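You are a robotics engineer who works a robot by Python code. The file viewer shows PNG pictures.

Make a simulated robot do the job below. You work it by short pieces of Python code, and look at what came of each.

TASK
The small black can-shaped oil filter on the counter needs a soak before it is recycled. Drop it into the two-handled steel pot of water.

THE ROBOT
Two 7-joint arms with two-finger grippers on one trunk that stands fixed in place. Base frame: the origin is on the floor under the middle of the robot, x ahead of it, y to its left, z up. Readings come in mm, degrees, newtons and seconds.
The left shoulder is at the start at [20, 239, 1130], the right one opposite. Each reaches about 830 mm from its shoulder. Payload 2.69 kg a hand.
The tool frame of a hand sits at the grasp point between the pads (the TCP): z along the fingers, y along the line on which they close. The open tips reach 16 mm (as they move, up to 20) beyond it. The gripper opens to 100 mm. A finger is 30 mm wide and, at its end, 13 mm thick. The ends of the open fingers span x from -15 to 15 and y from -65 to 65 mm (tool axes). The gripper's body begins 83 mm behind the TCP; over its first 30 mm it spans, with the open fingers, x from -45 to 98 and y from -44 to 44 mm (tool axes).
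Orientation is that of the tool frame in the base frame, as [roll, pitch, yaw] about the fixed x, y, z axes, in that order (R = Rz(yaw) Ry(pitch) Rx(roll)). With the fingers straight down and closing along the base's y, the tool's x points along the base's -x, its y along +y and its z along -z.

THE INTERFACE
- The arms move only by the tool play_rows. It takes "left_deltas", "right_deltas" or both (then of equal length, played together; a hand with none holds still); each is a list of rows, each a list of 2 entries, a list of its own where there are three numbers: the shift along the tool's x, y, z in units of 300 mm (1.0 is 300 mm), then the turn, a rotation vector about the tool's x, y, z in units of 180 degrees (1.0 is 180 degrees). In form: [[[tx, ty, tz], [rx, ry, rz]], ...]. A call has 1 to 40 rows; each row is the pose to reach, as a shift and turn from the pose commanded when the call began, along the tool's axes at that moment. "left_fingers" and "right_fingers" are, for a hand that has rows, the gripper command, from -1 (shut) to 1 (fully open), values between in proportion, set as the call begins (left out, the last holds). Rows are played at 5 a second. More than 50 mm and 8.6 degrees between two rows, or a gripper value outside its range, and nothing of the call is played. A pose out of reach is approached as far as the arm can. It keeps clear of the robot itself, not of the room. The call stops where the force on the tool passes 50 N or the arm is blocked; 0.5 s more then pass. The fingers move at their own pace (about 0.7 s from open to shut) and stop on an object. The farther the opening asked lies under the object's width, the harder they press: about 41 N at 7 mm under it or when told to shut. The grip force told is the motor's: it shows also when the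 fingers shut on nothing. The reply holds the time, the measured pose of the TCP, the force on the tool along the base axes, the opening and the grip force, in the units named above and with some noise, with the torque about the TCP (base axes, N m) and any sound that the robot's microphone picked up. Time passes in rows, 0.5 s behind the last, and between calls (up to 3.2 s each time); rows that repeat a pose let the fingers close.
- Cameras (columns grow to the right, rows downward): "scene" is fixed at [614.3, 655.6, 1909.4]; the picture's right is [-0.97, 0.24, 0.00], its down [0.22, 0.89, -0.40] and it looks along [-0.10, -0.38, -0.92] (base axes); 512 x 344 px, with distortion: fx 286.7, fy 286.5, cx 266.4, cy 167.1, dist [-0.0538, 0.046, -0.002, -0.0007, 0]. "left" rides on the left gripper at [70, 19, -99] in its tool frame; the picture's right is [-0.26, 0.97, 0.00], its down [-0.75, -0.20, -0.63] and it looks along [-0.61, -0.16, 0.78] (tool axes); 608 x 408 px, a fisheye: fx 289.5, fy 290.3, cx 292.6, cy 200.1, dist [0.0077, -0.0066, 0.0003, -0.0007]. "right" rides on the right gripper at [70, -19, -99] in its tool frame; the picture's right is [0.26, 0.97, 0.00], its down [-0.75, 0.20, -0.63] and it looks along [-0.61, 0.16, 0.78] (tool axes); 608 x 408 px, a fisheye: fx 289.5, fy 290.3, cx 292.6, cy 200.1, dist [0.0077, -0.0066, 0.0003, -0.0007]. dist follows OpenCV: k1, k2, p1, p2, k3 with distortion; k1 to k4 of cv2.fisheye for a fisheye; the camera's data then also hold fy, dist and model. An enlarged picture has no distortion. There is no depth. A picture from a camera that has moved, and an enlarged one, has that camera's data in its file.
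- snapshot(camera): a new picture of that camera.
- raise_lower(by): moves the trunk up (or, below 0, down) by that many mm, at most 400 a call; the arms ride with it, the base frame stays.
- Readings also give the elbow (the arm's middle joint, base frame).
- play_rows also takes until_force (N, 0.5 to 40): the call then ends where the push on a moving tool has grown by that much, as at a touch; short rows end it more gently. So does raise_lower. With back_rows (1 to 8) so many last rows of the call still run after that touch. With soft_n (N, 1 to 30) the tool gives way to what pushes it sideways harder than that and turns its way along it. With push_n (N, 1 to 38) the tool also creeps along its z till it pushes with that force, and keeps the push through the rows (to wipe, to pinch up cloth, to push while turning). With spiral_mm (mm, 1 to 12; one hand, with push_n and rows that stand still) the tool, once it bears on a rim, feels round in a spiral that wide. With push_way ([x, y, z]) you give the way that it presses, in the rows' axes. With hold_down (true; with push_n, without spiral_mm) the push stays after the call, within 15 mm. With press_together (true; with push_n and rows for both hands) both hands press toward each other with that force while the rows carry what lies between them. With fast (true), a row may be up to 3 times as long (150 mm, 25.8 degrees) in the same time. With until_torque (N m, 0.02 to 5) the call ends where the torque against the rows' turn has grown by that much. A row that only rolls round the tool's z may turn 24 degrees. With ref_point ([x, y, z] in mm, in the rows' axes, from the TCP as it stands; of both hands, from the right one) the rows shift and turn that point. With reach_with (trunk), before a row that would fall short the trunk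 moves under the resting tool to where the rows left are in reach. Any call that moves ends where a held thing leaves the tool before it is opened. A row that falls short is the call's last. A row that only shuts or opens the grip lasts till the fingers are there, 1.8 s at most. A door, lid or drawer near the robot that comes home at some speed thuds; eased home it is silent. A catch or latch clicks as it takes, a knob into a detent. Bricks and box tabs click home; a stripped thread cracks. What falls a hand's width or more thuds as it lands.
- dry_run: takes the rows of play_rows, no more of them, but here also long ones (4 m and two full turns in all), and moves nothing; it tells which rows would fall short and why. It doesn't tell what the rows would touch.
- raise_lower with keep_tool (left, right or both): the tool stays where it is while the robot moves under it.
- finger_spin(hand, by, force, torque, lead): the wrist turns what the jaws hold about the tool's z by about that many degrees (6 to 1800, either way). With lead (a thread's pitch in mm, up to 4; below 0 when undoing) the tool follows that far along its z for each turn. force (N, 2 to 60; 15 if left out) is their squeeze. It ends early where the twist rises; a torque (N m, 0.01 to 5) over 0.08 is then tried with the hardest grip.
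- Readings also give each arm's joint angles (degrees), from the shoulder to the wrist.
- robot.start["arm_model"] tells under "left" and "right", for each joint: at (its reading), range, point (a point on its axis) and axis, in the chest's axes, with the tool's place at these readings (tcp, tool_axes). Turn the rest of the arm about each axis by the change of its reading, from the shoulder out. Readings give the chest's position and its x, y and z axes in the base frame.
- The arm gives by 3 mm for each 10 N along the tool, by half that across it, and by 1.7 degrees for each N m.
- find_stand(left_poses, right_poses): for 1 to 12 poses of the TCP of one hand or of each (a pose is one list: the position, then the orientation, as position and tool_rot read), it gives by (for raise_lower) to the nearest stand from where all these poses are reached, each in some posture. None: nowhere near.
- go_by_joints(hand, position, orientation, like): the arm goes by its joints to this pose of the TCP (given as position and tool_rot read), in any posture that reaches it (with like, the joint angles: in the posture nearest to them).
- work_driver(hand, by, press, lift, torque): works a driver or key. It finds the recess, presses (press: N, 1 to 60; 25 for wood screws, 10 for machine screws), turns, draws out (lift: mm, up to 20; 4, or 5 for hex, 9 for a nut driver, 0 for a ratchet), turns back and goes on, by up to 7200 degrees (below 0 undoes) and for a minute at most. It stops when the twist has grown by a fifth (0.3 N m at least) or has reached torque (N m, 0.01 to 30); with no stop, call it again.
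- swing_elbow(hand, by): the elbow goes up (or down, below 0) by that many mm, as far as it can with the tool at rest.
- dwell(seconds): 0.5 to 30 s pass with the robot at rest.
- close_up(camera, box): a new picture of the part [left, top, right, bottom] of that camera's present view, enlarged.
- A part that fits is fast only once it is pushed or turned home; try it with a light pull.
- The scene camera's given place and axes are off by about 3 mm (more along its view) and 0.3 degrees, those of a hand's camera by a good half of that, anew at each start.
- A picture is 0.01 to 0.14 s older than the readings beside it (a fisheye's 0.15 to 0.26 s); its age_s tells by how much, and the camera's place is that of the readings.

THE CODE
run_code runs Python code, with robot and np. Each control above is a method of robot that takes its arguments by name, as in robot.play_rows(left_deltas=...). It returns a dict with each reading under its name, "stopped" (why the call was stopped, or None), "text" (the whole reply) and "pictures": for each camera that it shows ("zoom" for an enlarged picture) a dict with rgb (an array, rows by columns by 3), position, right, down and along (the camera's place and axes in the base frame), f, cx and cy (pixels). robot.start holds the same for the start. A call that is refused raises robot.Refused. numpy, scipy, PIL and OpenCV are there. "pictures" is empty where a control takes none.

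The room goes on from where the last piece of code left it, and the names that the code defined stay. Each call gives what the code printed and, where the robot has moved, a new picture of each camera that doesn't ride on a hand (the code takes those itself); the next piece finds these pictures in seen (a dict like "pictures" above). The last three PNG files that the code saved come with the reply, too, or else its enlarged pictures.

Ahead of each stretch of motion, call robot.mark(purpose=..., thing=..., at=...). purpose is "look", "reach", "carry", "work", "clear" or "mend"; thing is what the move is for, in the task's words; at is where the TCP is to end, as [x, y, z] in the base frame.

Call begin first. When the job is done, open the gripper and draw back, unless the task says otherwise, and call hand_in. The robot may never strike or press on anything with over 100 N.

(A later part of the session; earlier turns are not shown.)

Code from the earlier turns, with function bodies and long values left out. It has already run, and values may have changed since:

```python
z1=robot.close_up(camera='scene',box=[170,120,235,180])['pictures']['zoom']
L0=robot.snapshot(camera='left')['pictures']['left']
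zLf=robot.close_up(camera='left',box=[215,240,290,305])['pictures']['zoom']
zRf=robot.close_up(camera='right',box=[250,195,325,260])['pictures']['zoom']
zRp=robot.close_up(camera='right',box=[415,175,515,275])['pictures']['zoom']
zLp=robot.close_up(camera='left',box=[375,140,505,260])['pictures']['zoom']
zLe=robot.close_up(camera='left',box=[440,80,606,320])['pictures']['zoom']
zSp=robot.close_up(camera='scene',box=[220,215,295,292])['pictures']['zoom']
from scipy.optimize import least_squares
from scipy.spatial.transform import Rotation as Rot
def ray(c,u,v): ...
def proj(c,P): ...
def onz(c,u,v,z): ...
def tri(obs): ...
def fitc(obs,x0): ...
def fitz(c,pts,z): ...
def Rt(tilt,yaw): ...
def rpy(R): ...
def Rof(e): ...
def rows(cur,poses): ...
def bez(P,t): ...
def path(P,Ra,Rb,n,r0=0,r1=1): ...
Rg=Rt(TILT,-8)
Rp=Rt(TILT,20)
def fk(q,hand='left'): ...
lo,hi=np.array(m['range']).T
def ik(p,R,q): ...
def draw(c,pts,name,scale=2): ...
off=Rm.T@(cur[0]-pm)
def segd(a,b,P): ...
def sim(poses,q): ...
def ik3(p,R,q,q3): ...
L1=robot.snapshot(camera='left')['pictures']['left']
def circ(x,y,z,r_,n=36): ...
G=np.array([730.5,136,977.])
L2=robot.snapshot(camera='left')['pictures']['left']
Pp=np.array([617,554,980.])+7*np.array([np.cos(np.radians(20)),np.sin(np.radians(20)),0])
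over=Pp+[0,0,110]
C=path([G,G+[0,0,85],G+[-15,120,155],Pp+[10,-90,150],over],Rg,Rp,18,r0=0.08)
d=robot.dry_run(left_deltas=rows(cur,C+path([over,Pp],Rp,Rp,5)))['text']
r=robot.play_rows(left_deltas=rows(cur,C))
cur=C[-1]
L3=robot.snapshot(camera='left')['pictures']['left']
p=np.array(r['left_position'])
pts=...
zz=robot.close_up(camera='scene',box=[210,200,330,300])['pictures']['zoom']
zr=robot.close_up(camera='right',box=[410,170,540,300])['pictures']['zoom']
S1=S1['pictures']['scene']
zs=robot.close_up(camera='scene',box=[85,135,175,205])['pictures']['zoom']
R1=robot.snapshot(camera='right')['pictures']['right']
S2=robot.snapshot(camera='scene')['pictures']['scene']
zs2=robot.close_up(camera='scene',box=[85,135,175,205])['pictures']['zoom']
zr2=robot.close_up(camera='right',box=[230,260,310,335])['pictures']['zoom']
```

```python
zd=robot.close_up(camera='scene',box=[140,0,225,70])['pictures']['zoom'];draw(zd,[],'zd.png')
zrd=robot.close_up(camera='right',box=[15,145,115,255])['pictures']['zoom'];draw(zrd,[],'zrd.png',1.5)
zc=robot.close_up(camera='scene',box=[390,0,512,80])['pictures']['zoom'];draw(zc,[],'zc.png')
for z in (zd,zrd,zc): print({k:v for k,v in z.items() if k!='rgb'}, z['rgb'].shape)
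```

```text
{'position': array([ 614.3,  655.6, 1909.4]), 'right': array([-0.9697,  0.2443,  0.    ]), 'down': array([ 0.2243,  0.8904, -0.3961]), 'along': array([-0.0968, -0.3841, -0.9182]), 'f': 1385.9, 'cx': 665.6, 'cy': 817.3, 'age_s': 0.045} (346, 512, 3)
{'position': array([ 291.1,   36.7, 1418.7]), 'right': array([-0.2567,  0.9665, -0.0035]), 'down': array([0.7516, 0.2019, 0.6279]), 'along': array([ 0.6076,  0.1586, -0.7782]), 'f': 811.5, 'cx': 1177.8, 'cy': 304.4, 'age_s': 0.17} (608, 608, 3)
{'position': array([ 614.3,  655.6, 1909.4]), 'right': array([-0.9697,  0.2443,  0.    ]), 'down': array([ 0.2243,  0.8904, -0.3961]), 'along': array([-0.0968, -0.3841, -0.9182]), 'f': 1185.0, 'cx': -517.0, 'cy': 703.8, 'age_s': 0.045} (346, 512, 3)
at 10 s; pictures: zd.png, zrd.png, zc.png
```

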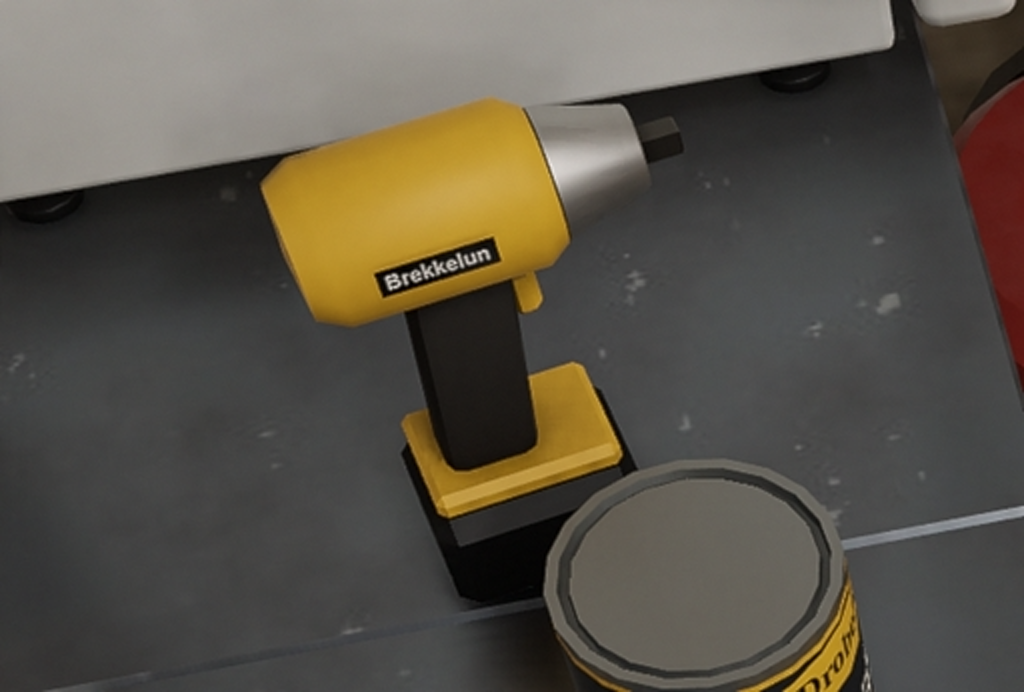

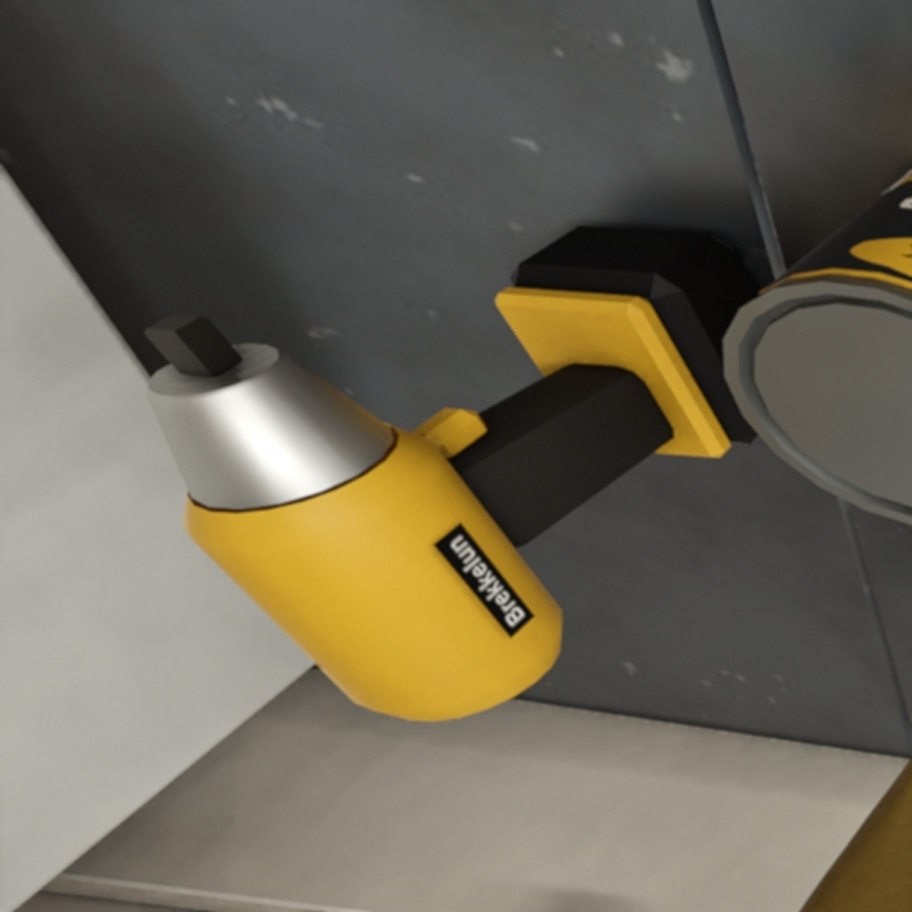

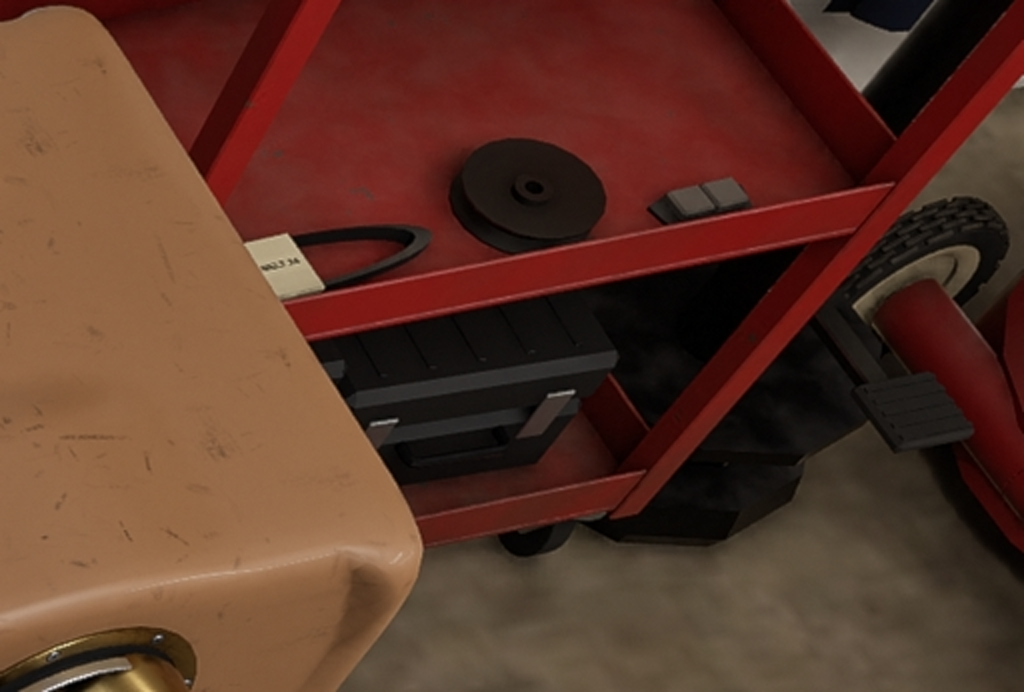

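```python
def T(a,b): 
    P,e=tri([(zd,a[0]/2-.25,a[1]/2-.25),(zrd,b[0]/1.5-.17,b[1]/1.5-.17)]);return np.round(P,1),e
print('anvil tip',T((677,136),(178,322)))
print('label B',T((379,285),(522,626)))
print('label n',T((497,250),(447,534)))
print('plate front left top',T((613,441),(632,312)))
print('plate front right top',T((578,364),(500,302)))
print('plate rear left top',T((438,500),(712,455)))
print('trigger',T((533,308),(472,420)))
print('battery bottom',np.round(onz(zd,465/2,598/2,922)),np.round(onz(zrd,580/1.5,227/1.5,922)),np.round(onz(zrd,710/1.5,232/1.5,922)))
print('can top', fitc([(zd,[(546/2,590/2),(700/2,459/2),(847/2,560/2),(780/2,675/2),(590/2,660/2)]),(zrd,[(724/1.5,350/1.5),(820/1.5,281/1.5),(760/1.5,435/1.5),(880/1.5,518/1.5)])],[680,-200,1050,55]))
print('wall',[np.round(onz(zs2,u/2,v/2,922)) for u,v in [(311,10),(338,680)]],[np.round(onz(zr2,u/1.5,v/1.5,922)) for u,v in [(0,336),(900,469)]])
def T2(a,b): 
    P,e=tri([(zs2,a[0]/2-.25,a[1]/2-.25),(zr2,b[0]/1.5-.17,b[1]/1.5-.17)]);return np.round(P,1),e
print('R',T2((497,330),(510,420)),'T',T2((408,375),(533,518)),'F',T2((402,266),(398,512)))
print('filter ends',[np.round(onz(zs2,u/2,v/2,960.5)) for u,v in [(262,386),(456,505),(428,212),(587,320)]])
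print('board',fitz(zLe,[(448,339),(465,318),(500,306),(522,316),(505,336),(470,347)],935))
print('fridge corner',np.round(onz(zd,795/2,90/2,922)),np.round(onz(zd,45/2,220/2,922)))
```

```text
anvil tip (array([ 627. , -406.4, 1093.2]), [5.2, 5.2])
label B (array([ 756.3, -349.1, 1094.7]), [5.1, 5.1])
label n (array([ 707.7, -357.4, 1094.8]), [4.9, 4.9])
plate front left top (array([ 684.7, -364.7,  983.1]), [6.4, 6.4])
plate front right top (array([ 693.9, -417.5,  981.8]), [5.5, 5.5])
plate rear left top (array([ 765.4, -354.8,  979.3]), [5.3, 5.3])
trigger (array([ 703.2, -386.6, 1041.4]), [4.6, 4.6])
battery bottom [ 771. -362.  922.] [ 689. -420.  922.] [ 677. -363.  922.]
can top (array([ 656.9746499 , -224.78582496, 1039.72161098,   59.83717259]), array([ 4.2,  8. , -0.8, -0.2, -1.4, -4.6,  1.2, -5.8, -0.6]))
wall [array([1083.,  -40.,  922.]), array([1082.,  248.,  922.])] [array([1074.,   32.,  922.]), array([1072.,  299.,  922.])]
R (array([988.6, 160.3, 983.2]), [6.0, 6.0]) T (array([1017.3,  174. ,  991.8]), [5.1, 5.1]) F (array([1013.1,  136.4,  999.5]), [6.7, 6.7])
filter ends [array([1087.,  144.,  960.]), array([1020.,  208.,  960.]), array([1024.,   87.,  960.]), array([969., 146., 960.])]
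board (array([ 910.9, 1004.8,  136.2]), array([ -7.4,   7. ,   2. , -10.2,   8.5,   0.1]))
fridge corner [ 566. -658.  922.] [ 943. -657.  922.]
at 10 s; pictures: none, as the robot has not moved
```

```python
L4=robot.snapshot(camera='left')['pictures']['left']
zf=robot.close_up(camera='left',box=[190,110,410,290])['pictures']['zoom'];draw(zf,[],'zf.png',1.6)
zh2=robot.close_up(camera='scene',box=[192,120,256,175])['pictures']['zoom'];draw(zh2,[],'zh2.png')
zh3=robot.close_up(camera='right',box=[325,255,395,325])['pictures']['zoom'];draw(zh3,[],'zh3.png',1.5)
print({k:v for k,v in zf.items() if k!='rgb'})
```

```text
{'position': array([ 589.4,  269.3, 1134.2]), 'right': array([0.2047, 0.9674, 0.1494]), 'down': array([ 0.2546, -0.2   ,  0.9462]), 'along': array([ 0.9452, -0.1556, -0.2872]), 'f': 735.4, 'cx': 281.1, 'cy': 304.0, 'age_s': 0.237}
at 10 s; pictures: zf.png, zh2.png, zh3.png
```

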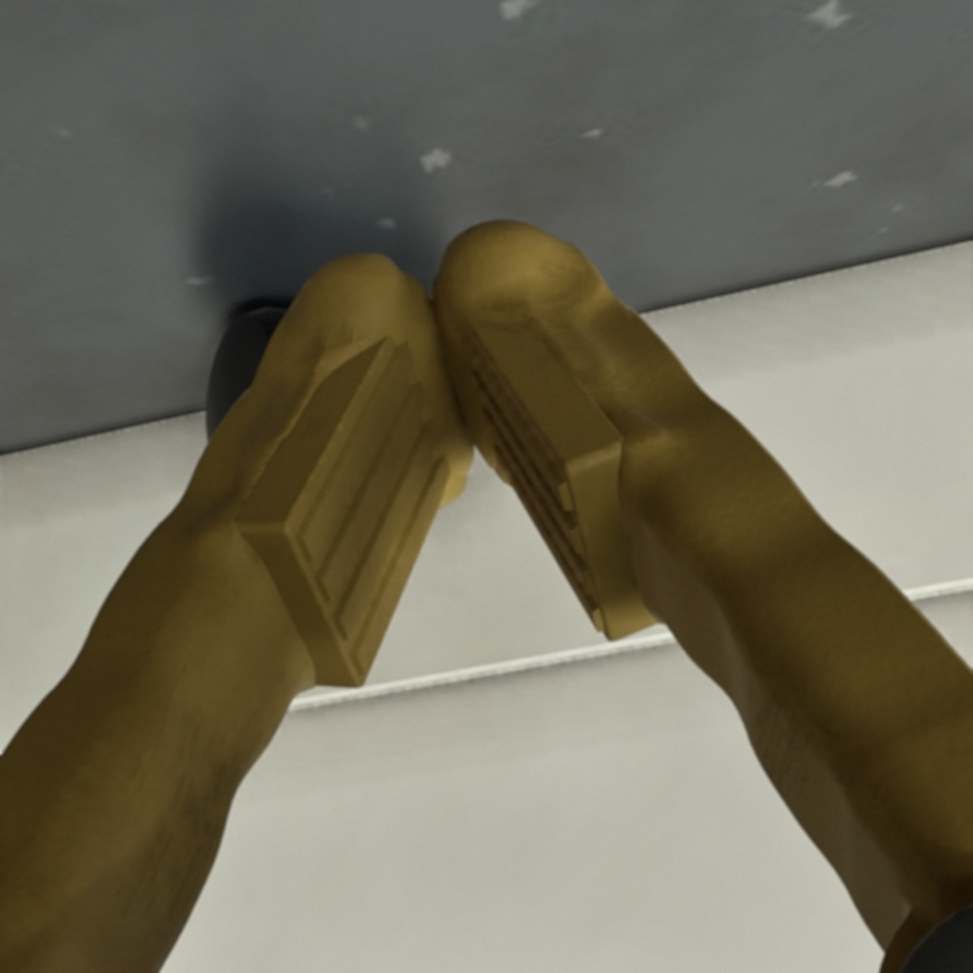

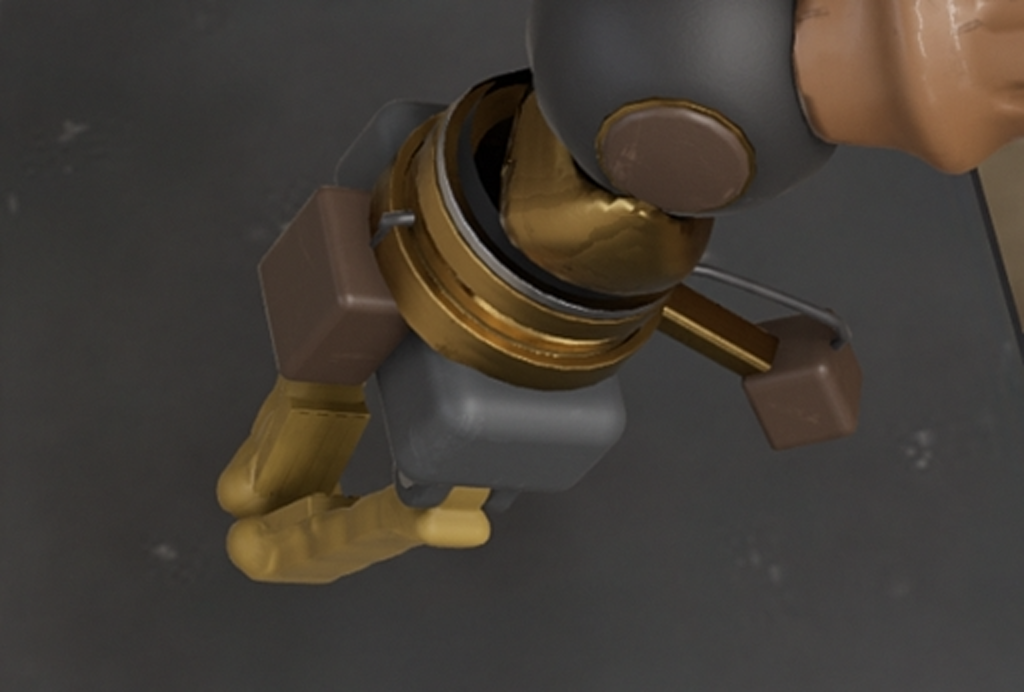

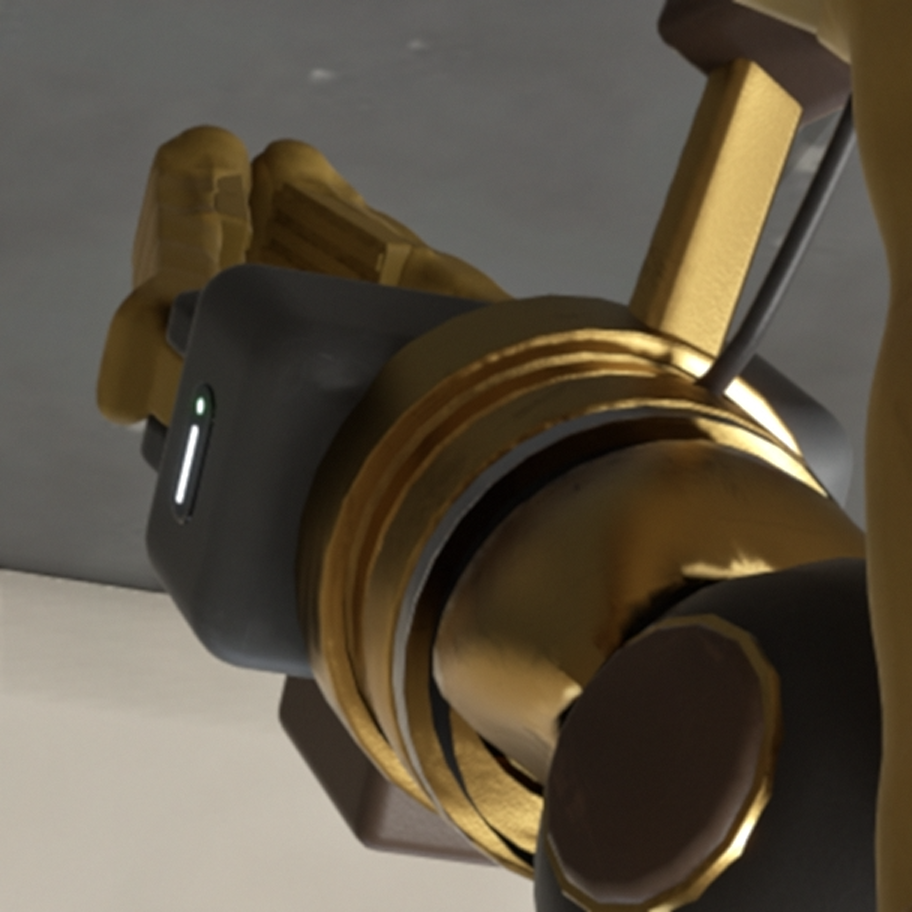

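```python
def fray(c,u,v):
    if c.get('model')=='fisheye':
        x=(u-c['cx'])/c['f'];y=(v-c['cy'])/c['fy'];td=np.hypot(x,y);k=c['dist'];th=td
        for _ in range(30): th=td/(1+k[0]*th**2+k[1]*th**4+k[2]*th**6+k[3]*th**8)
        d=np.cos(th)*c['along']+np.sin(th)*(x*c['right']+y*c['down'])/td
        return np.array(c['position'],float),d/np.linalg.norm(d)
    d=c['along']+c['right']*(u-c['cx'])/c['f']+c['down']*(v-c['cy'])/c.get('fy',c['f'])
    return np.array(c['position'],float),d/np.linalg.norm(d)
ray=fray
Rs=Rof(robot.start['left_tool_rot'])
def toolcam(c):
    t=dict(c);t['position']=np.array([70,19,-99.])
    for k in ('right','down','along'): t[k]=Rs.T@L0[k]
    return t
def sym(c,a,b,s):
    c=toolcam(c);o,d=ray(c,a[0]/s,a[1]/s);o2,d2=ray(c,b[0]/s,b[1]/s)
    M=np.array([1,-1,1]);o=o*M;d=d*M
    t=np.linalg.lstsq(np.c_[d,-d2],o2-o,rcond=None)[0]
    return np.round((o+t[0]*d+o2+t[1]*d2)/2,1),round(float(np.linalg.norm(o+t[0]*d-o2-t[1]*d2)),1)
print('pivot',sym(L0,(321,699),(861,645),2))
print('closed heel near',sym(zf,(285,528),(567,463),1.6),'far',sym(zf,(359,686),(611,640),1.6),'toe near',sym(zf,(388,338),(466,322),1.6))
print('open heel far',sym(L0,(403,511),(816,432),2),'81 heel far', sym(L2,(430,505),(785,434),2))
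def onx(c,a,s,x):
    o,d=ray(toolcam(c),a[0]/s,a[1]/s);return np.round(o+d*(x-o[0])/d[0],1)
for x in (-12,): print(onx(zf,(359,686),1.6,x),onx(zf,(441,505),1.6,x),onx(zf,(611,640),1.6,x),onx(zf,(510,484),1.6,x),onx(L0,(403,511),2,x),onx(L0,(405,425),2,x),onx(L0,(816,432),2,x),onx(L2,(785,434),2,x))
```

```text
pivot (array([ 10.1,  33.5, -73.7]), 0.1)
closed heel near (array([  8.4,  12.7, -20.7]), 0.5) far (array([-12.7,  12.5, -21.4]), 0.0) toe near (array([8.8, 4.2, 5.9]), 0.2)
open heel far (array([-10. ,  43.3, -21.1]), 0.3) 81 heel far (array([-10.9,  37.5, -19.4]), 0.9)
[-12.  -12.3 -22. ] [-12.   -4.2   3. ] [-12.   12.6 -22. ] [-12.    3.9   4.2] [-12.  -44.7 -19.5] [-12.  -52.2  11.4] [-12.   43.9 -19. ] [-12.   37.8 -17.7]
at 10 s; pictures: none, as the robot has not moved
```

```python
for qq,pp,ee in (([114.3, 4.1, 30.1, 52.4, -45.6, -34.9, 23.7],[731.6, 135.1, 976.5],[-179.7, 34.4, 172.1]),([130.3, 16.8, 28.8, 62.3, -47.1, -43.0, 24.1],[702.5, 249.9, 1091.2],[-179.8, 35.0, -179.7]),([131.3, 8.8, 29.0, 72.1, -47.6, -34.9, 30.0],[677.9, 144.1, 1056.3],[-179.7, 34.7, 171.9])):
    p,R,_=fk(np.array(qq));print(np.round(R.T@(pp-p),1),np.round(Rot.from_matrix(R.T@Rof(ee)).as_rotvec(degrees=True),1))
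print(off)
curL=(np.array(r['left_position']),Rof(r['left_tool_rot']))
sh=np.array([21,239,1130.])
u=np.array([np.cos(np.radians(-7)),np.sin(np.radians(-7)),0])
for tilt in (84,90):
  for d in (805,815,820,825,830,835,840,860):
    print(tilt,d,robot.dry_run(left_deltas=rows(curL,[(sh+u*760,Rt(tilt,-7)),(sh+u*d,Rt(tilt,-7))]))['text'][:150])
```

```text
[-7.5  1.6 19.5] [0.2 1.1 0. ]
[-6.9 -0.8 20.8] [0.  1.  0.1]
[-9.   3.1 19.3] [ 0.2  0.9 -0.1]
[-21.43624334  -0.06251398   5.81661321]
84 805 every row is in reach
84 815 every row is in reach
84 820 every row is in reach
84 825 every row is in reach
84 830 left hand would fall short: row 2 (row 2: the arm is stretched; short by 4.0 mm and 0.0 degrees; no clear posture reaches the last pose from here; wit
84 835 left hand would fall short: row 2 (row 2: the arm is stretched; short by 8.0 mm and 0.0 degrees; no clear posture reaches the last pose from here; wit
84 840 left hand would fall short: row 2 (row 2: the arm is stretched; short by 13.0 mm and 0.0 degrees; no clear posture reaches the last pose from here; wi
84 860 left hand would fall short: row 2 (row 2: the arm is stretched; short by 33.0 mm and 0.0 degrees; no clear posture reaches the last pose from here; wi
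90 805 every row is in reach
90 815 every row is in reach
90 820 every row is in reach
90 825 every row is in reach
90 830 every row is in reach
90 835 left hand would fall short: row 2 (row 2: the arm is stretched; short by 7.0 mm and 0.0 degrees; no clear posture reaches the last pose from here; wit
90 840 left hand would fall short: row 2 (row 2: the arm is stretched; short by 11.0 mm and 0.0 degrees; no clear posture reaches the last pose from here; wi
90 860 left hand would fall short: row 2 (row 2: the arm is stretched; short by 31.0 mm and 0.0 degrees; no clear posture reaches the last pose from here; wi
at 10 s; pictures: scene
```

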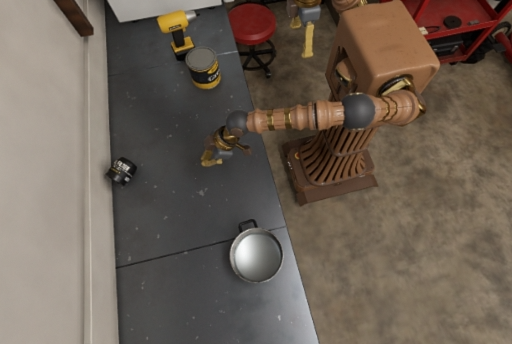

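```python
za=robot.close_up(camera='scene',box=[190,40,450,190])['pictures']['zoom']
qL=np.array(r['left_joint angles'])
p,R,pt=fk(qL)
Ex=Rot.from_rotvec([0,0.0174,0]).as_matrix()
draw(za,[(np.array(pt+[p]),(255,0,0)),(np.array(pt+[p])@Ex.T,(0,255,0))],'za.png',2.5)
print(Ex@p,r['left_position'])
zw=robot.close_up(camera='scene',box=[100,10,290,260])['pictures']['zoom'];draw(zw,[],'zw.png',2.5)
draw(L4,[],'L4.png')
```

```text
[ 703.80363961  250.63338668 1091.90615991] [702.5, 249.9, 1091.2]
at 10 s; pictures: za.png, zw.png, L4.png
```

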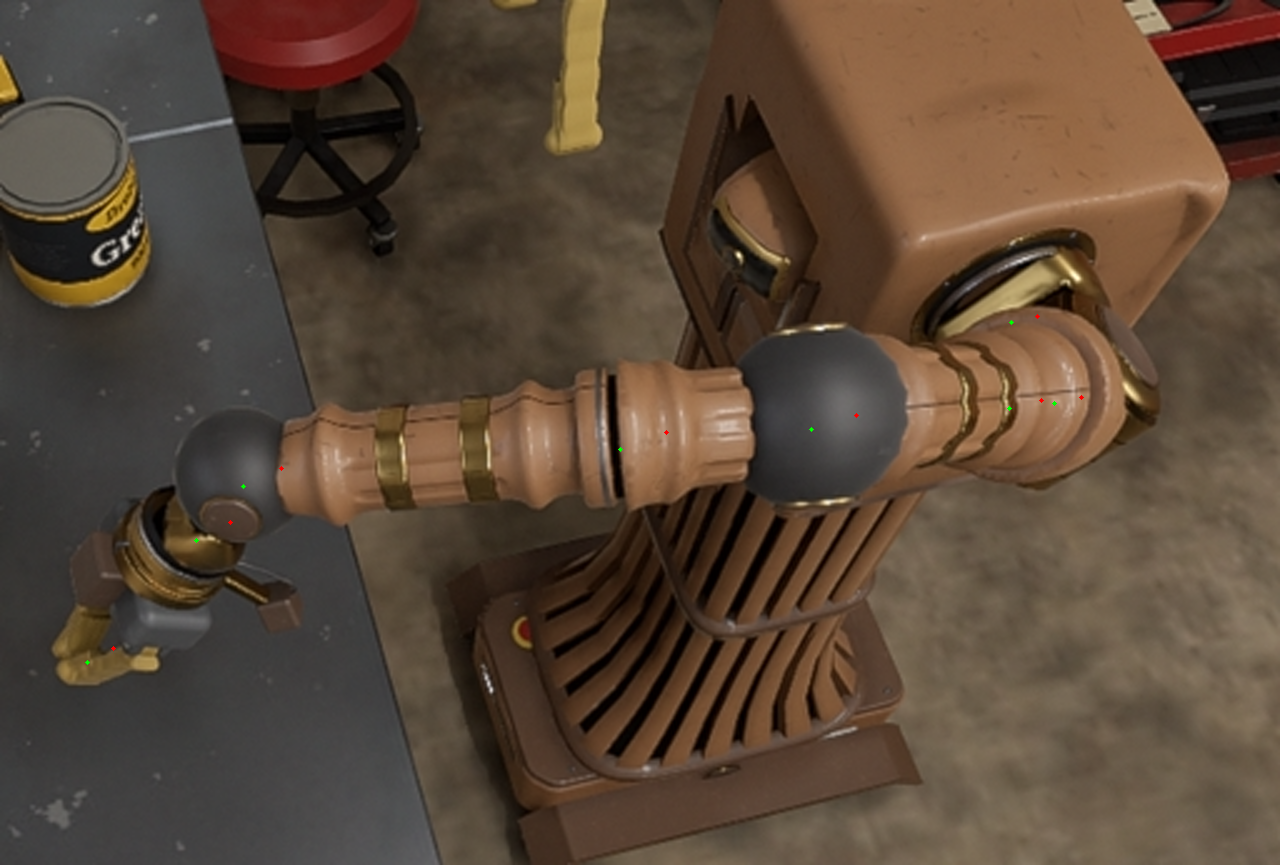

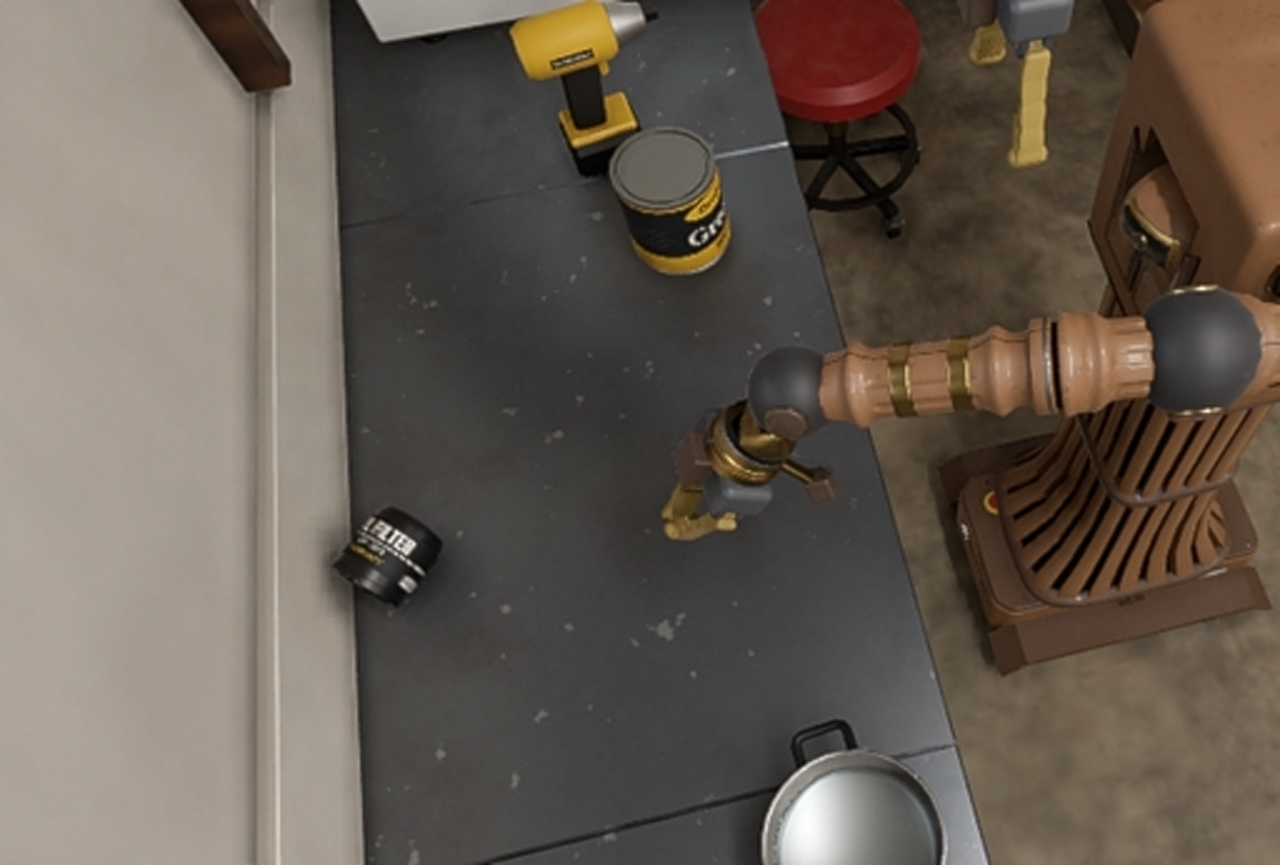

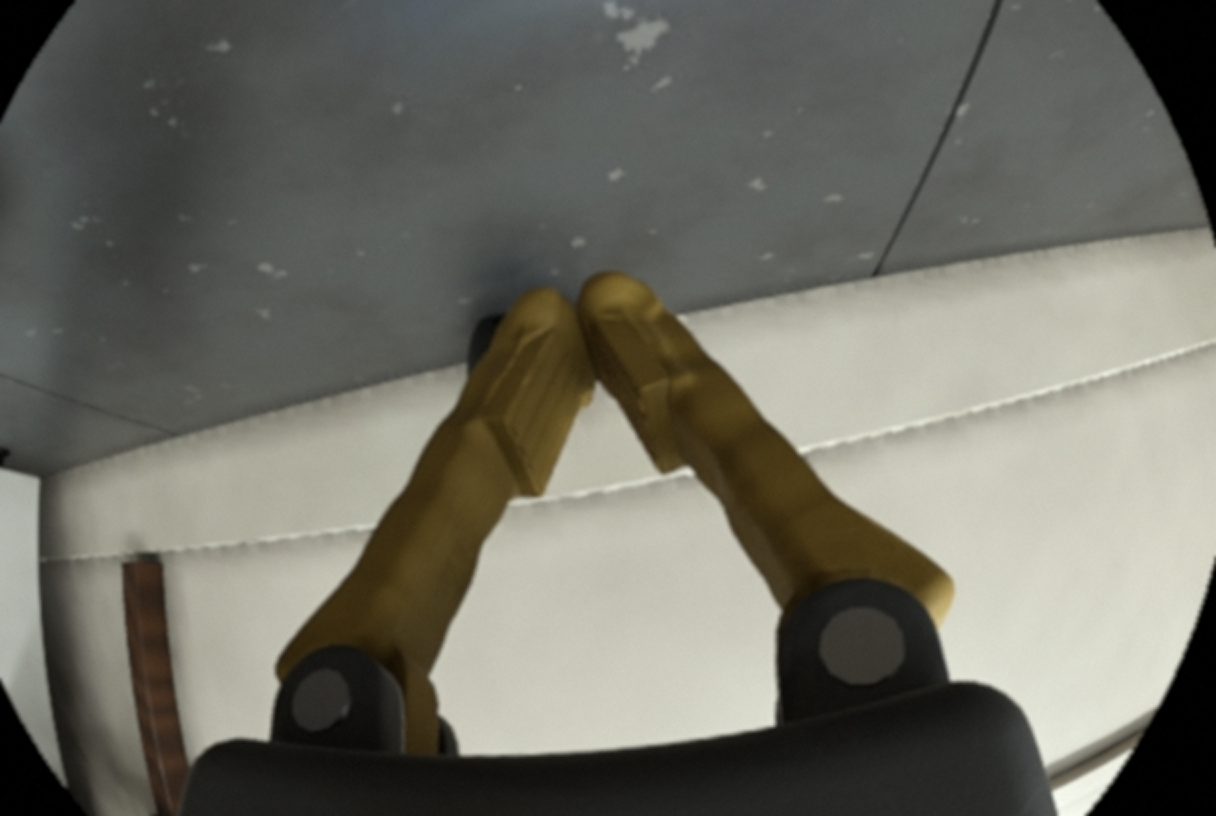

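```python
def px(a,s): return ((a[0]+.5)/s-.5,(a[1]+.5)/s-.5)
OBS={
'ftop':[('S',z1,(233,140)),('L',zLf,(290,418)),('R',zRf,(292,404)),('L1',L1,px((596,263),2))],
'sp1':[('L',zLf,(97,180)),('R',zRf,(97,100)),('L1',L1,px((402,128),2)),('L2',L2,px((309,213),2))],
'sp2':[('L',zLf,(87,119)),('R',zRf,(143,37)),('L1',L1,px((382,81),2)),('L2',L2,px((261,150),2))],
'sp3':[('L',zLf,(220,104)),('R',zRf,(285,78)),('L2',L2,px((418,75),2))],
'seam':[('S',zSp,(384,49)),('L',zLp,(77,89)),('R',zRp,(220,40))],
'w1':[('S',zs2,px((764,507),2)),('R',zr2,px((798,113),1.5)),('L4',zf,px((436,159),1.6))],
'w2':[('S',zs2,px((672,465),2)),('R',zr2,px((678,169),1.5)),('L4',zf,px((386,223),1.6))],
'w3':[('S',zs2,px((632,293),2)),('R',zr2,px((398,143),1.5)),('L4',zf,px((198,281),1.6))],
'fR':[('S',zs2,px((497,330),2)),('R',zr2,px((510,420),1.5))],
'fT':[('S',zs2,px((408,375),2)),('R',zr2,px((533,518),1.5))],
}
for n,a,b in [('anvil',(677,136),(178,322)),('labB',(379,285),(522,626)),('labn',(497,250),(447,534)),('pFL',(613,441),(632,312)),('pFR',(578,364),(500,302)),('pRL',(438,500),(712,455)),('trig',(533,308),(472,420))]:
    OBS[n]=[('S',zd,px(a,2)),('R',zrd,px(b,1.5))]
names=['S','R','L','L1','L2','L4']
def adj(c,x):
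    t=dict(c);Rr=Rot.from_rotvec(np.radians(x[3:])).as_matrix();t['position']=np.array(c['position'])+x[:3]
    for k in ('right','down','along'): t[k]=Rr@c[k]
    return t
def solvept(o,X):
    rs=[ray(adj(c,X[names.index(n)]),*uv) for n,c,uv in o]
    A_=sum(np.eye(3)-np.outer(d,d) for _,d in rs);b=sum((np.eye(3)-np.outer(d,d))@oo for oo,d in rs)
    P=np.linalg.solve(A_,b);return P,np.concatenate([np.cross(P-oo,d) for oo,d in rs])
flat=['sp1','sp2','sp3','seam','w1','w2','w3']
def res(x):
    X=x[:-1].reshape(-1,6);o=[]
    for k,ob in OBS.items():
        P,e=solvept(ob,X);o.append(e/0.7)
        if k in flat:o.append([(P[2]-x[-1])/0.7])
    for i,n in enumerate(names): o.append(X[i]/(np.array([3,3,5,.3,.3,.3]) if n=='S' else np.array([2,2,2,.2,.2,.2])))
    return np.concatenate(o)
s=least_squares(res,np.r_[np.zeros(36),922]);X=s.x[:-1].reshape(-1,6);print(np.round(X,2),s.x[-1])
PT={}
for k,ob in OBS.items():
    P,e=solvept(ob,X);PT[k]=P;print(k,np.round(P,1),round(np.abs(e).max(),1))
zs2a=adj(zs2,X[0])
print('filter ends',[np.round(onz(zs2a,*px(a,2),960.5)) for a in [(262,386),(456,505),(428,212),(587,320)]])
print('wall',[np.round(onz(zs2a,u/2,v/2,922)) for u,v in [(311,10),(338,680)]])
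```

```text
[[ 0.31  1.45 -3.18  0.22  0.06 -0.01]
 [ 0.1  -0.5   1.22  0.03 -0.18  0.01]
 [ 0.25 -0.06 -1.01  0.09  0.06 -0.06]
 [-0.49  1.29  1.28 -0.02  0.01  0.03]
 [ 0.37 -0.78 -0.01 -0.02 -0.01  0.02]
 [-0.37 -0.6  -0.97 -0.02  0.07 -0.01]] 920.5913530211955
ftop [ 731.8  137.3 1000.8] 0.4
sp1 [708.6  72.4 920.7] 0.2
sp2 [682.9  80.5 920.4] 0.2
sp3 [686.7 122.2 920.7] 0.4
seam [496.9 480.7 920.6] 0.1
w1 [923.5 225.4 920.6] 0.4
w2 [955.1 200.3 920.9] 0.3
w3 [964.4 125.  920.3] 0.4
fR [989.  163.6 983.4] 1.0
fT [1017.4  177.3  992.2] 0.3
anvil [ 626.1 -400.7 1093.3] 0.1
labB [ 755.3 -344.4 1094.5] 0.1
labn [ 706.8 -352.6 1094.6] 0.3
pFL [ 684.6 -360.7  982.2] 1.0
pFR [ 693.4 -412.6  981.5] 0.1
pRL [ 765.  -350.4  978.8] 0.2
trig [ 702.5 -381.7 1041.2] 0.7
filter ends [array([1083.,  152.,  960.]), array([1017.,  216.,  960.]), array([1021.,   95.,  960.]), array([967., 154., 960.])]
wall [array([1079.,  -30.,  922.]), array([1079.,  256.,  922.])]
at 10 s; pictures: none, as the robot has not moved
```

```python
ZC=921.
zda=adj(zd,X[0]);zrda=adj(zrd,X[1])
def Wpose(x,y,yaw): return np.array([x,y,ZC]),Rot.from_euler('z',yaw,degrees=True).as_matrix()
W0=Wpose(729.5,-381.3,8.8)
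def toW(P): return np.round((np.array(P)-W0[0])@W0[1],1)
for k in ('anvil','labB','labn','pFL','pFR','pRL','trig'): print(k,toW(PT[k]))
print('bat',toW(onz(zda,*px((462,596),2),ZC)),toW(onz(zda,*px((478,603),2),ZC)),toW(onz(zrda,*px((580,227),1.5),ZC)),toW(onz(zrda,*px((710,232),1.5),ZC)),toW(onz(zrda,*px((735,247),1.5),ZC)))
def onplane(c,uv,p0,n):
    o,d=ray(c,*uv);return o+d*((p0-o)@n)/(d@n)
# silhouette distances to a candidate axis
def axdist(c,uv,y,z):
    o,d=ray(c,*uv);a=W0[1][:,0];n=np.cross(d,a);n/=np.linalg.norm(n);return abs((W0[0]+W0[1]@[0,y,z]-o)@n)
sil=[(zda,px(a,2)) for a in [(290,156),(480,100),(360,325),(540,270)]]+[(zrda,px(a,1.5)) for a in [(200,543),(345,693),(450,463),(555,600)]]
s2=least_squares(lambda x:[axdist(c,uv,x[0],x[1])-x[2] for c,uv in sil],[0,170,35]);print(s2.x,np.round(s2.fun,1))
def ring(x,r_,zc,n=24):
    a=np.linspace(0,2*np.pi,n,endpoint=False);return np.c_[np.full(n,x),r_*np.cos(a),zc+r_*np.sin(a)]
def box(x0,x1,w,z0,z1,n=8):
    o=[]
    for t in np.linspace(0,1,n):
        for y in (-w,w):
            for z in (z0,z1): o.append([x0+(x1-x0)*t,y,z])
            for x in (x0,x1): o.append([x,y,z0+(z1-z0)*t])
        for x in (x0,x1):
            for z in (z0,z1): o.append([x,-w+2*w*t,z])
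    return np.array(o)
zc_,rb=s2.x[1],s2.x[2]
MW=np.vstack([ring(-44,rb,zc_),ring(58,rb,zc_),ring(68,rb-5,zc_),ring(-52,rb-5,zc_),ring(-88,15,zc_),box(-105,-88,6,zc_-6,zc_+6,2),box(-48,48,33,0,50)])
draw(zda,[(W0[0]+MW@W0[1].T,(0,255,0))],'a.png',2);draw(zrda,[(W0[0]+MW@W0[1].T,(0,255,0))],'b.png',1.5)
```

```text
anvil [-105.1   -3.4  172.3]
labB [ 31.2  32.5 173.5]
labn [-18.   31.8 173.6]
pFL [-41.2  27.3  61.2]
pFR [-40.4 -25.4  60.5]
pRL [39.8 25.1 57.8]
trig [-26.7   3.8 120.2]
bat [45.2 22.6  0. ] [39.5 29.4  0. ] [-42.  -36.1   0. ] [-45.8  22.4   0. ] [-38.8  30.5   0. ]
[  3.1026698  175.82234335  31.64882621] [-0.4  0.5  0.5 -0.3 -0.  -0.1 -0.5  0.3]
at 10 s; pictures: a.png, b.png
```

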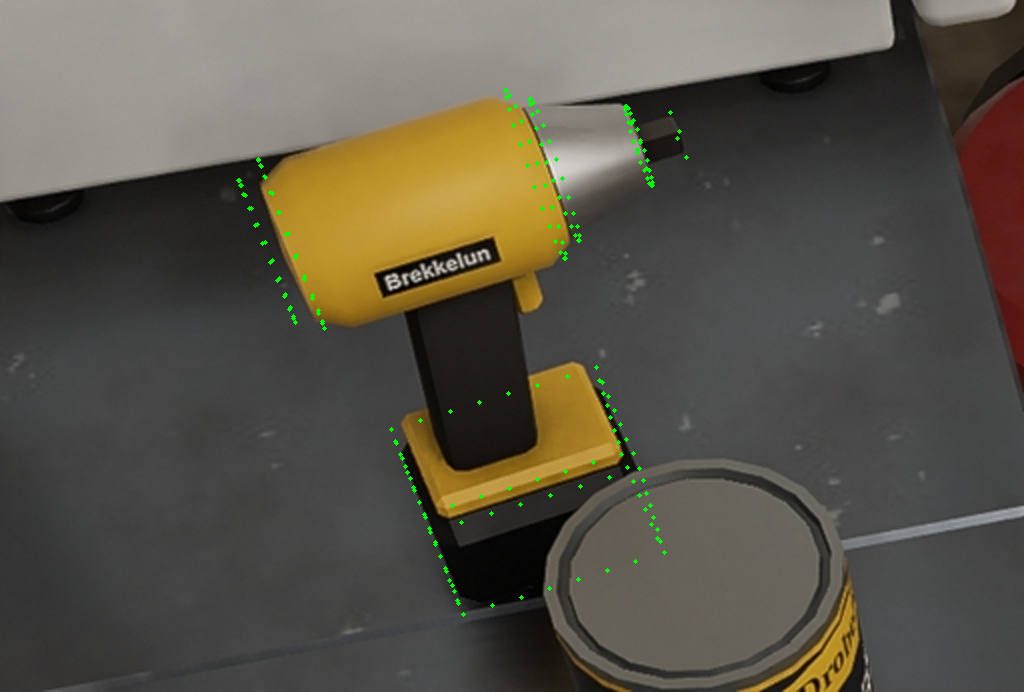

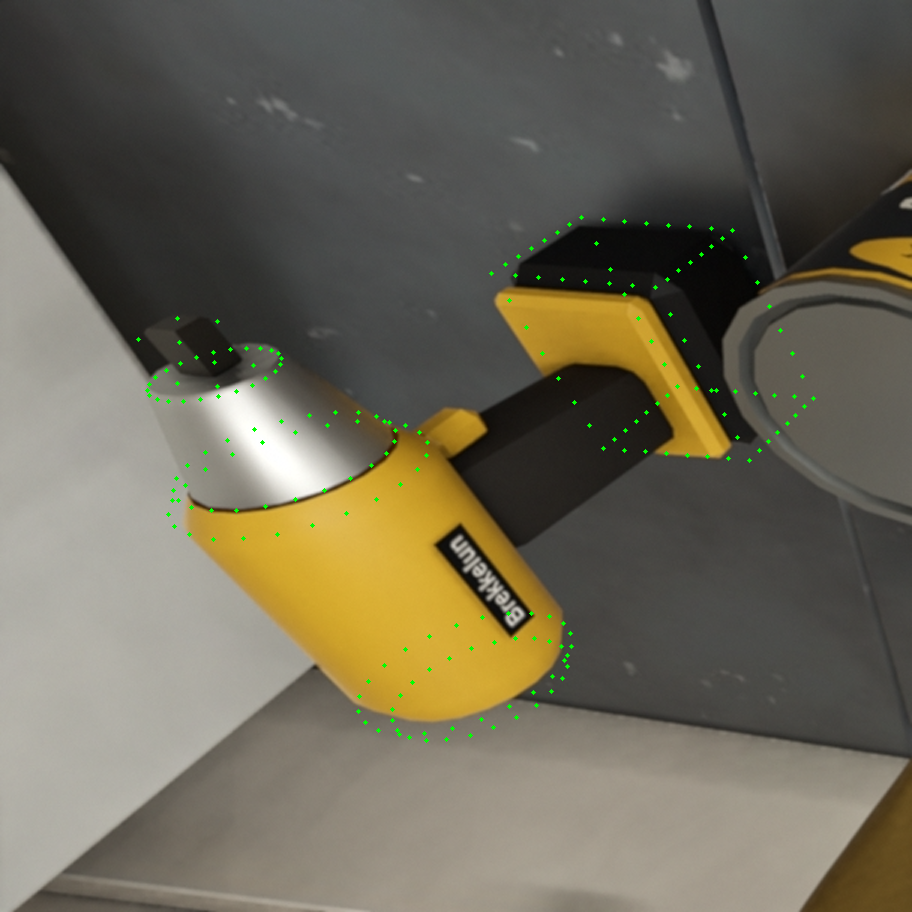

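```python
def FK(q,hand):
    p,R,pt=fk(q,hand);return Ex@p,Ex@R,[Ex@a for a in pt]
def IK(p,R,q,hand,w=0.02):
    q=np.clip(q,lo+.01,hi-.01)
    def f(x):
        pp,RR,_=FK(x,hand);return np.r_[pp-p,300*Rot.from_matrix(RR@R.T).as_rotvec(),w*(x-q)]
    s=least_squares(f,q,bounds=(lo,hi));return s.x,np.linalg.norm(s.fun[:6])
qR=np.array(r['right_joint angles']);print(FK(qR,'right')[0],r['right_position'])
def mul(a,b): return a[0]+a[1]@b[0],a[1]@b[1]
def inv(a): return -a[1].T@a[0],a[1].T
Rz=lambda a:Rot.from_euler('z',a,degrees=True).as_matrix()
Rx=lambda a:Rot.from_euler('x',a,degrees=True).as_matrix()
Ry=lambda a:Rot.from_euler('y',a,degrees=True).as_matrix()
W0=Wpose(729.5,-380.5,9.5)
def frame(z,y):
    z=np.array(z,float);z/=np.linalg.norm(z);y=np.array(y,float);y-=z*(y@z);y/=np.linalg.norm(y);return np.c_[np.cross(y,z),y,z]
DG=37
gL=(np.array([27,0,17.]),frame([-np.sin(np.radians(DG)),0,np.cos(np.radians(DG))],[0,1,0]))
HL=(np.array([600,160,1030.]),frame([0,-1,0],[0,0,-1]))
WH=mul(HL,inv(gL));print('WH',np.round(WH[0]),np.round(rpy(WH[1])))
rng=np.random.default_rng(0)
for flip in (0,180):
    gR=(np.array([1,0,167.]),Rt(38,0)@Rz(flip))
    print('flip',flip,'pick',np.round(mul(W0,gR)[0]),'hand',np.round(mul(WH,gR)[0]),np.round(mul(WH,gR)[1],2))
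    a=mul(W0,gR)[0];b=mul(WH,gR)[0];yH=rpy(WH[1])[2]
    seq=[]
    for u_ in np.linspace(0,1,13):
        Rw=Rz(9.5+(yH-9.5)*np.clip((u_-.1)/.9,0,1))@Rx(-90*np.clip((u_-.4)/.6,0,1))
        seq.append((bez([a,a+[0,0,80],[520,-400,1300],[480,-50,1250],b],u_),Rw@gR[1]))
    for seed in ([130,10,-30,60,50,-50,0],[130,10,-30,60,-130,50,0],[130,10,30,60,130,50,0],[130,10,30,60,-30,-50,150],[130,10,-30,60,50,-50,-150],[130,10,30,60,130,50,-150],[130,10,-30,60,50,-50,150]):
        q=np.array(seed,float);E=[];Q=[]
        for p,R in seq:
            q,e=IK(p,R,q,'right');E.append(e);Q.append(q)
        print(np.round(Q[0]),np.round(Q[6]),np.round(Q[-1]),round(max(E),1),np.round(FK(Q[0],'right')[2][3]),np.round(FK(Q[-1],'right')[2][3]))
print('left')
for seed in ([100,30,90,60,0,30,0],[110,20,60,60,0,50,90],[110,20,60,60,-90,-50,0],qL):
    q,e=IK(*HL,np.array(seed,float),'left');print(np.round(q),round(e,1),np.round(FK(q,'left')[2][3]))
```

```text
[ 361.5628063    54.63354952 1318.88082472] [361.4, 56.1, 1318.6]
WH [ 632.  157. 1030.] [-90.   0. 143.]
flip 0 pick [ 730. -380. 1088.] hand [ 530.   25. 1030.] [[ 1.    0.   -0.02]
 [ 0.02  0.    1.  ]
 [ 0.   -1.    0.  ]]
[122.   8. -23.  41.  41. -50. -42.] [156.  13.  -9.  72.  32. -66. -98.] [  65.   30.  113.   82.  -29.  -45. -172.] 0.0 [ 326. -297. 1269.] [ 309. -376. 1012.]
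[ 119.    3.  -41.   41. -118.   55.  132.] [ 151.   -0.  -29.   72. -125.   76.   70.] [117.   5.  17.  82. -99.  74. -54.] 0.0 [ 335. -275. 1258.] [ 342. -260. 1245.]
[121.   7. -27.  41.  46. -51. -44.] [ 155.   10.  -13.   72.   37.  -67. -101.] [  65.   30.  113.   82.  -29.  -45. -172.] 0.0 [ 328. -292. 1267.] [ 309. -376. 1012.]
[117.  31.  48.  41. -49. -52. -10.] [135.  48.  64.  72. -46. -71. -53.] [  63.   29.  117.   82.  -34.  -46. -169.] 0.0 [ 307. -387. 1236.] [ 306. -372. 1002.]
[119.   4. -39.  41.  59. -55. -47.] [ 152.    1.  -26.   72.   52.  -74. -109.] [  65.   30.  113.   82.  -29.  -45. -172.] 0.0 [ 334. -277. 1259.] [ 309. -376. 1012.]
[ 105.   41.   85.   54.   90.   61. -172.] [ 126.   57.   83.  111.   90.   62. -172.] [  65.   30.  113.   82.  -29.  -45. -172.] 161.3 [ 297. -426. 1190.] [ 309. -376. 1012.]
[119.  29.  38.  41. 142.  49. 167.] [140.  45.  54.  72. 142.  68. 123.] [ 65.  30. 113.  82. 151.  45.   8.] 0.0 [ 308. -378. 1246.] [ 309. -376. 1012.]
flip 180 pick [ 730. -380. 1088.] hand [ 530.   25. 1030.] [[-1.   -0.   -0.02]
 [-0.02 -0.    1.  ]
 [-0.    1.    0.  ]]
[119.   3. -41.  42.  62. -55. 132.] [151.  -0. -29.  72.  55. -76.  70.] [117.   5.  17.  82.  81. -74. -54.] 0.0 [ 335. -275. 1258.] [ 342. -260. 1245.]
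[ 122.    8.  -23.   41. -139.   50.  -42.] [ 156.   13.   -9.   72. -148.   66.  -98.] [ 103.   26.   67.   77. -164.   45. -172.] 123.5 [ 326. -297. 1269.] [ 337. -357. 1183.]
[119.  29.  39.  41. 141.  50. -13.] [140.  46.  55.  72. 141.  68. -56.] [  65.   30.  114.   82.  150.   45. -172.] 0.0 [ 308. -379. 1245.] [ 309. -376. 1011.]
[122.  25.  26.  42. -24. -47. 162.] [146.  42.  42.  72. -28. -64. 118.] [ 68.  31. 108.  82. -23. -44.   4.] 0.0 [ 309. -366. 1257.] [ 312. -381. 1025.]
[ 105.   41.   85.   54.  -90.  -61. -172.] [ 126.   57.   83.  111.  -90.  -62. -172.] [ 103.   26.   67.   77. -164.   45. -172.] 161.3 [ 297. -426. 1190.] [ 337. -357. 1183.]
[122.  23.  19.  41. 164.  46. -21.] [148.  40.  36.  72. 157.  63. -65.] [  65.   30.  113.   82.  151.   45. -172.] 0.0 [ 310. -358. 1262.] [ 309. -376. 1012.]
[121.   7. -27.  41.  46. -51. 136.] [155.  10. -13.  72.  37. -67.  79.] [ 99.  27.  58.  82.  39. -48. -37.] 0.0 [ 328. -292. 1267.] [ 337. -365. 1158.]
left
[ 82.  38.  88.  53.   1. -75. -11.] 0.0 [ 310.  413. 1084.]
[107.  11.  -6.  53. -95. 101. 142.] 0.0 [ 352.  304. 1186.]
[ 73.  37. 108.  53. -14. -76.  -3.] 0.0 [ 305.  409. 1054.]
[ 87.  37.  75.  53.  12. -76. -16.] 0.0 [ 314.  410. 1104.]
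at 10 s; pictures: none, as the robot has not moved
```

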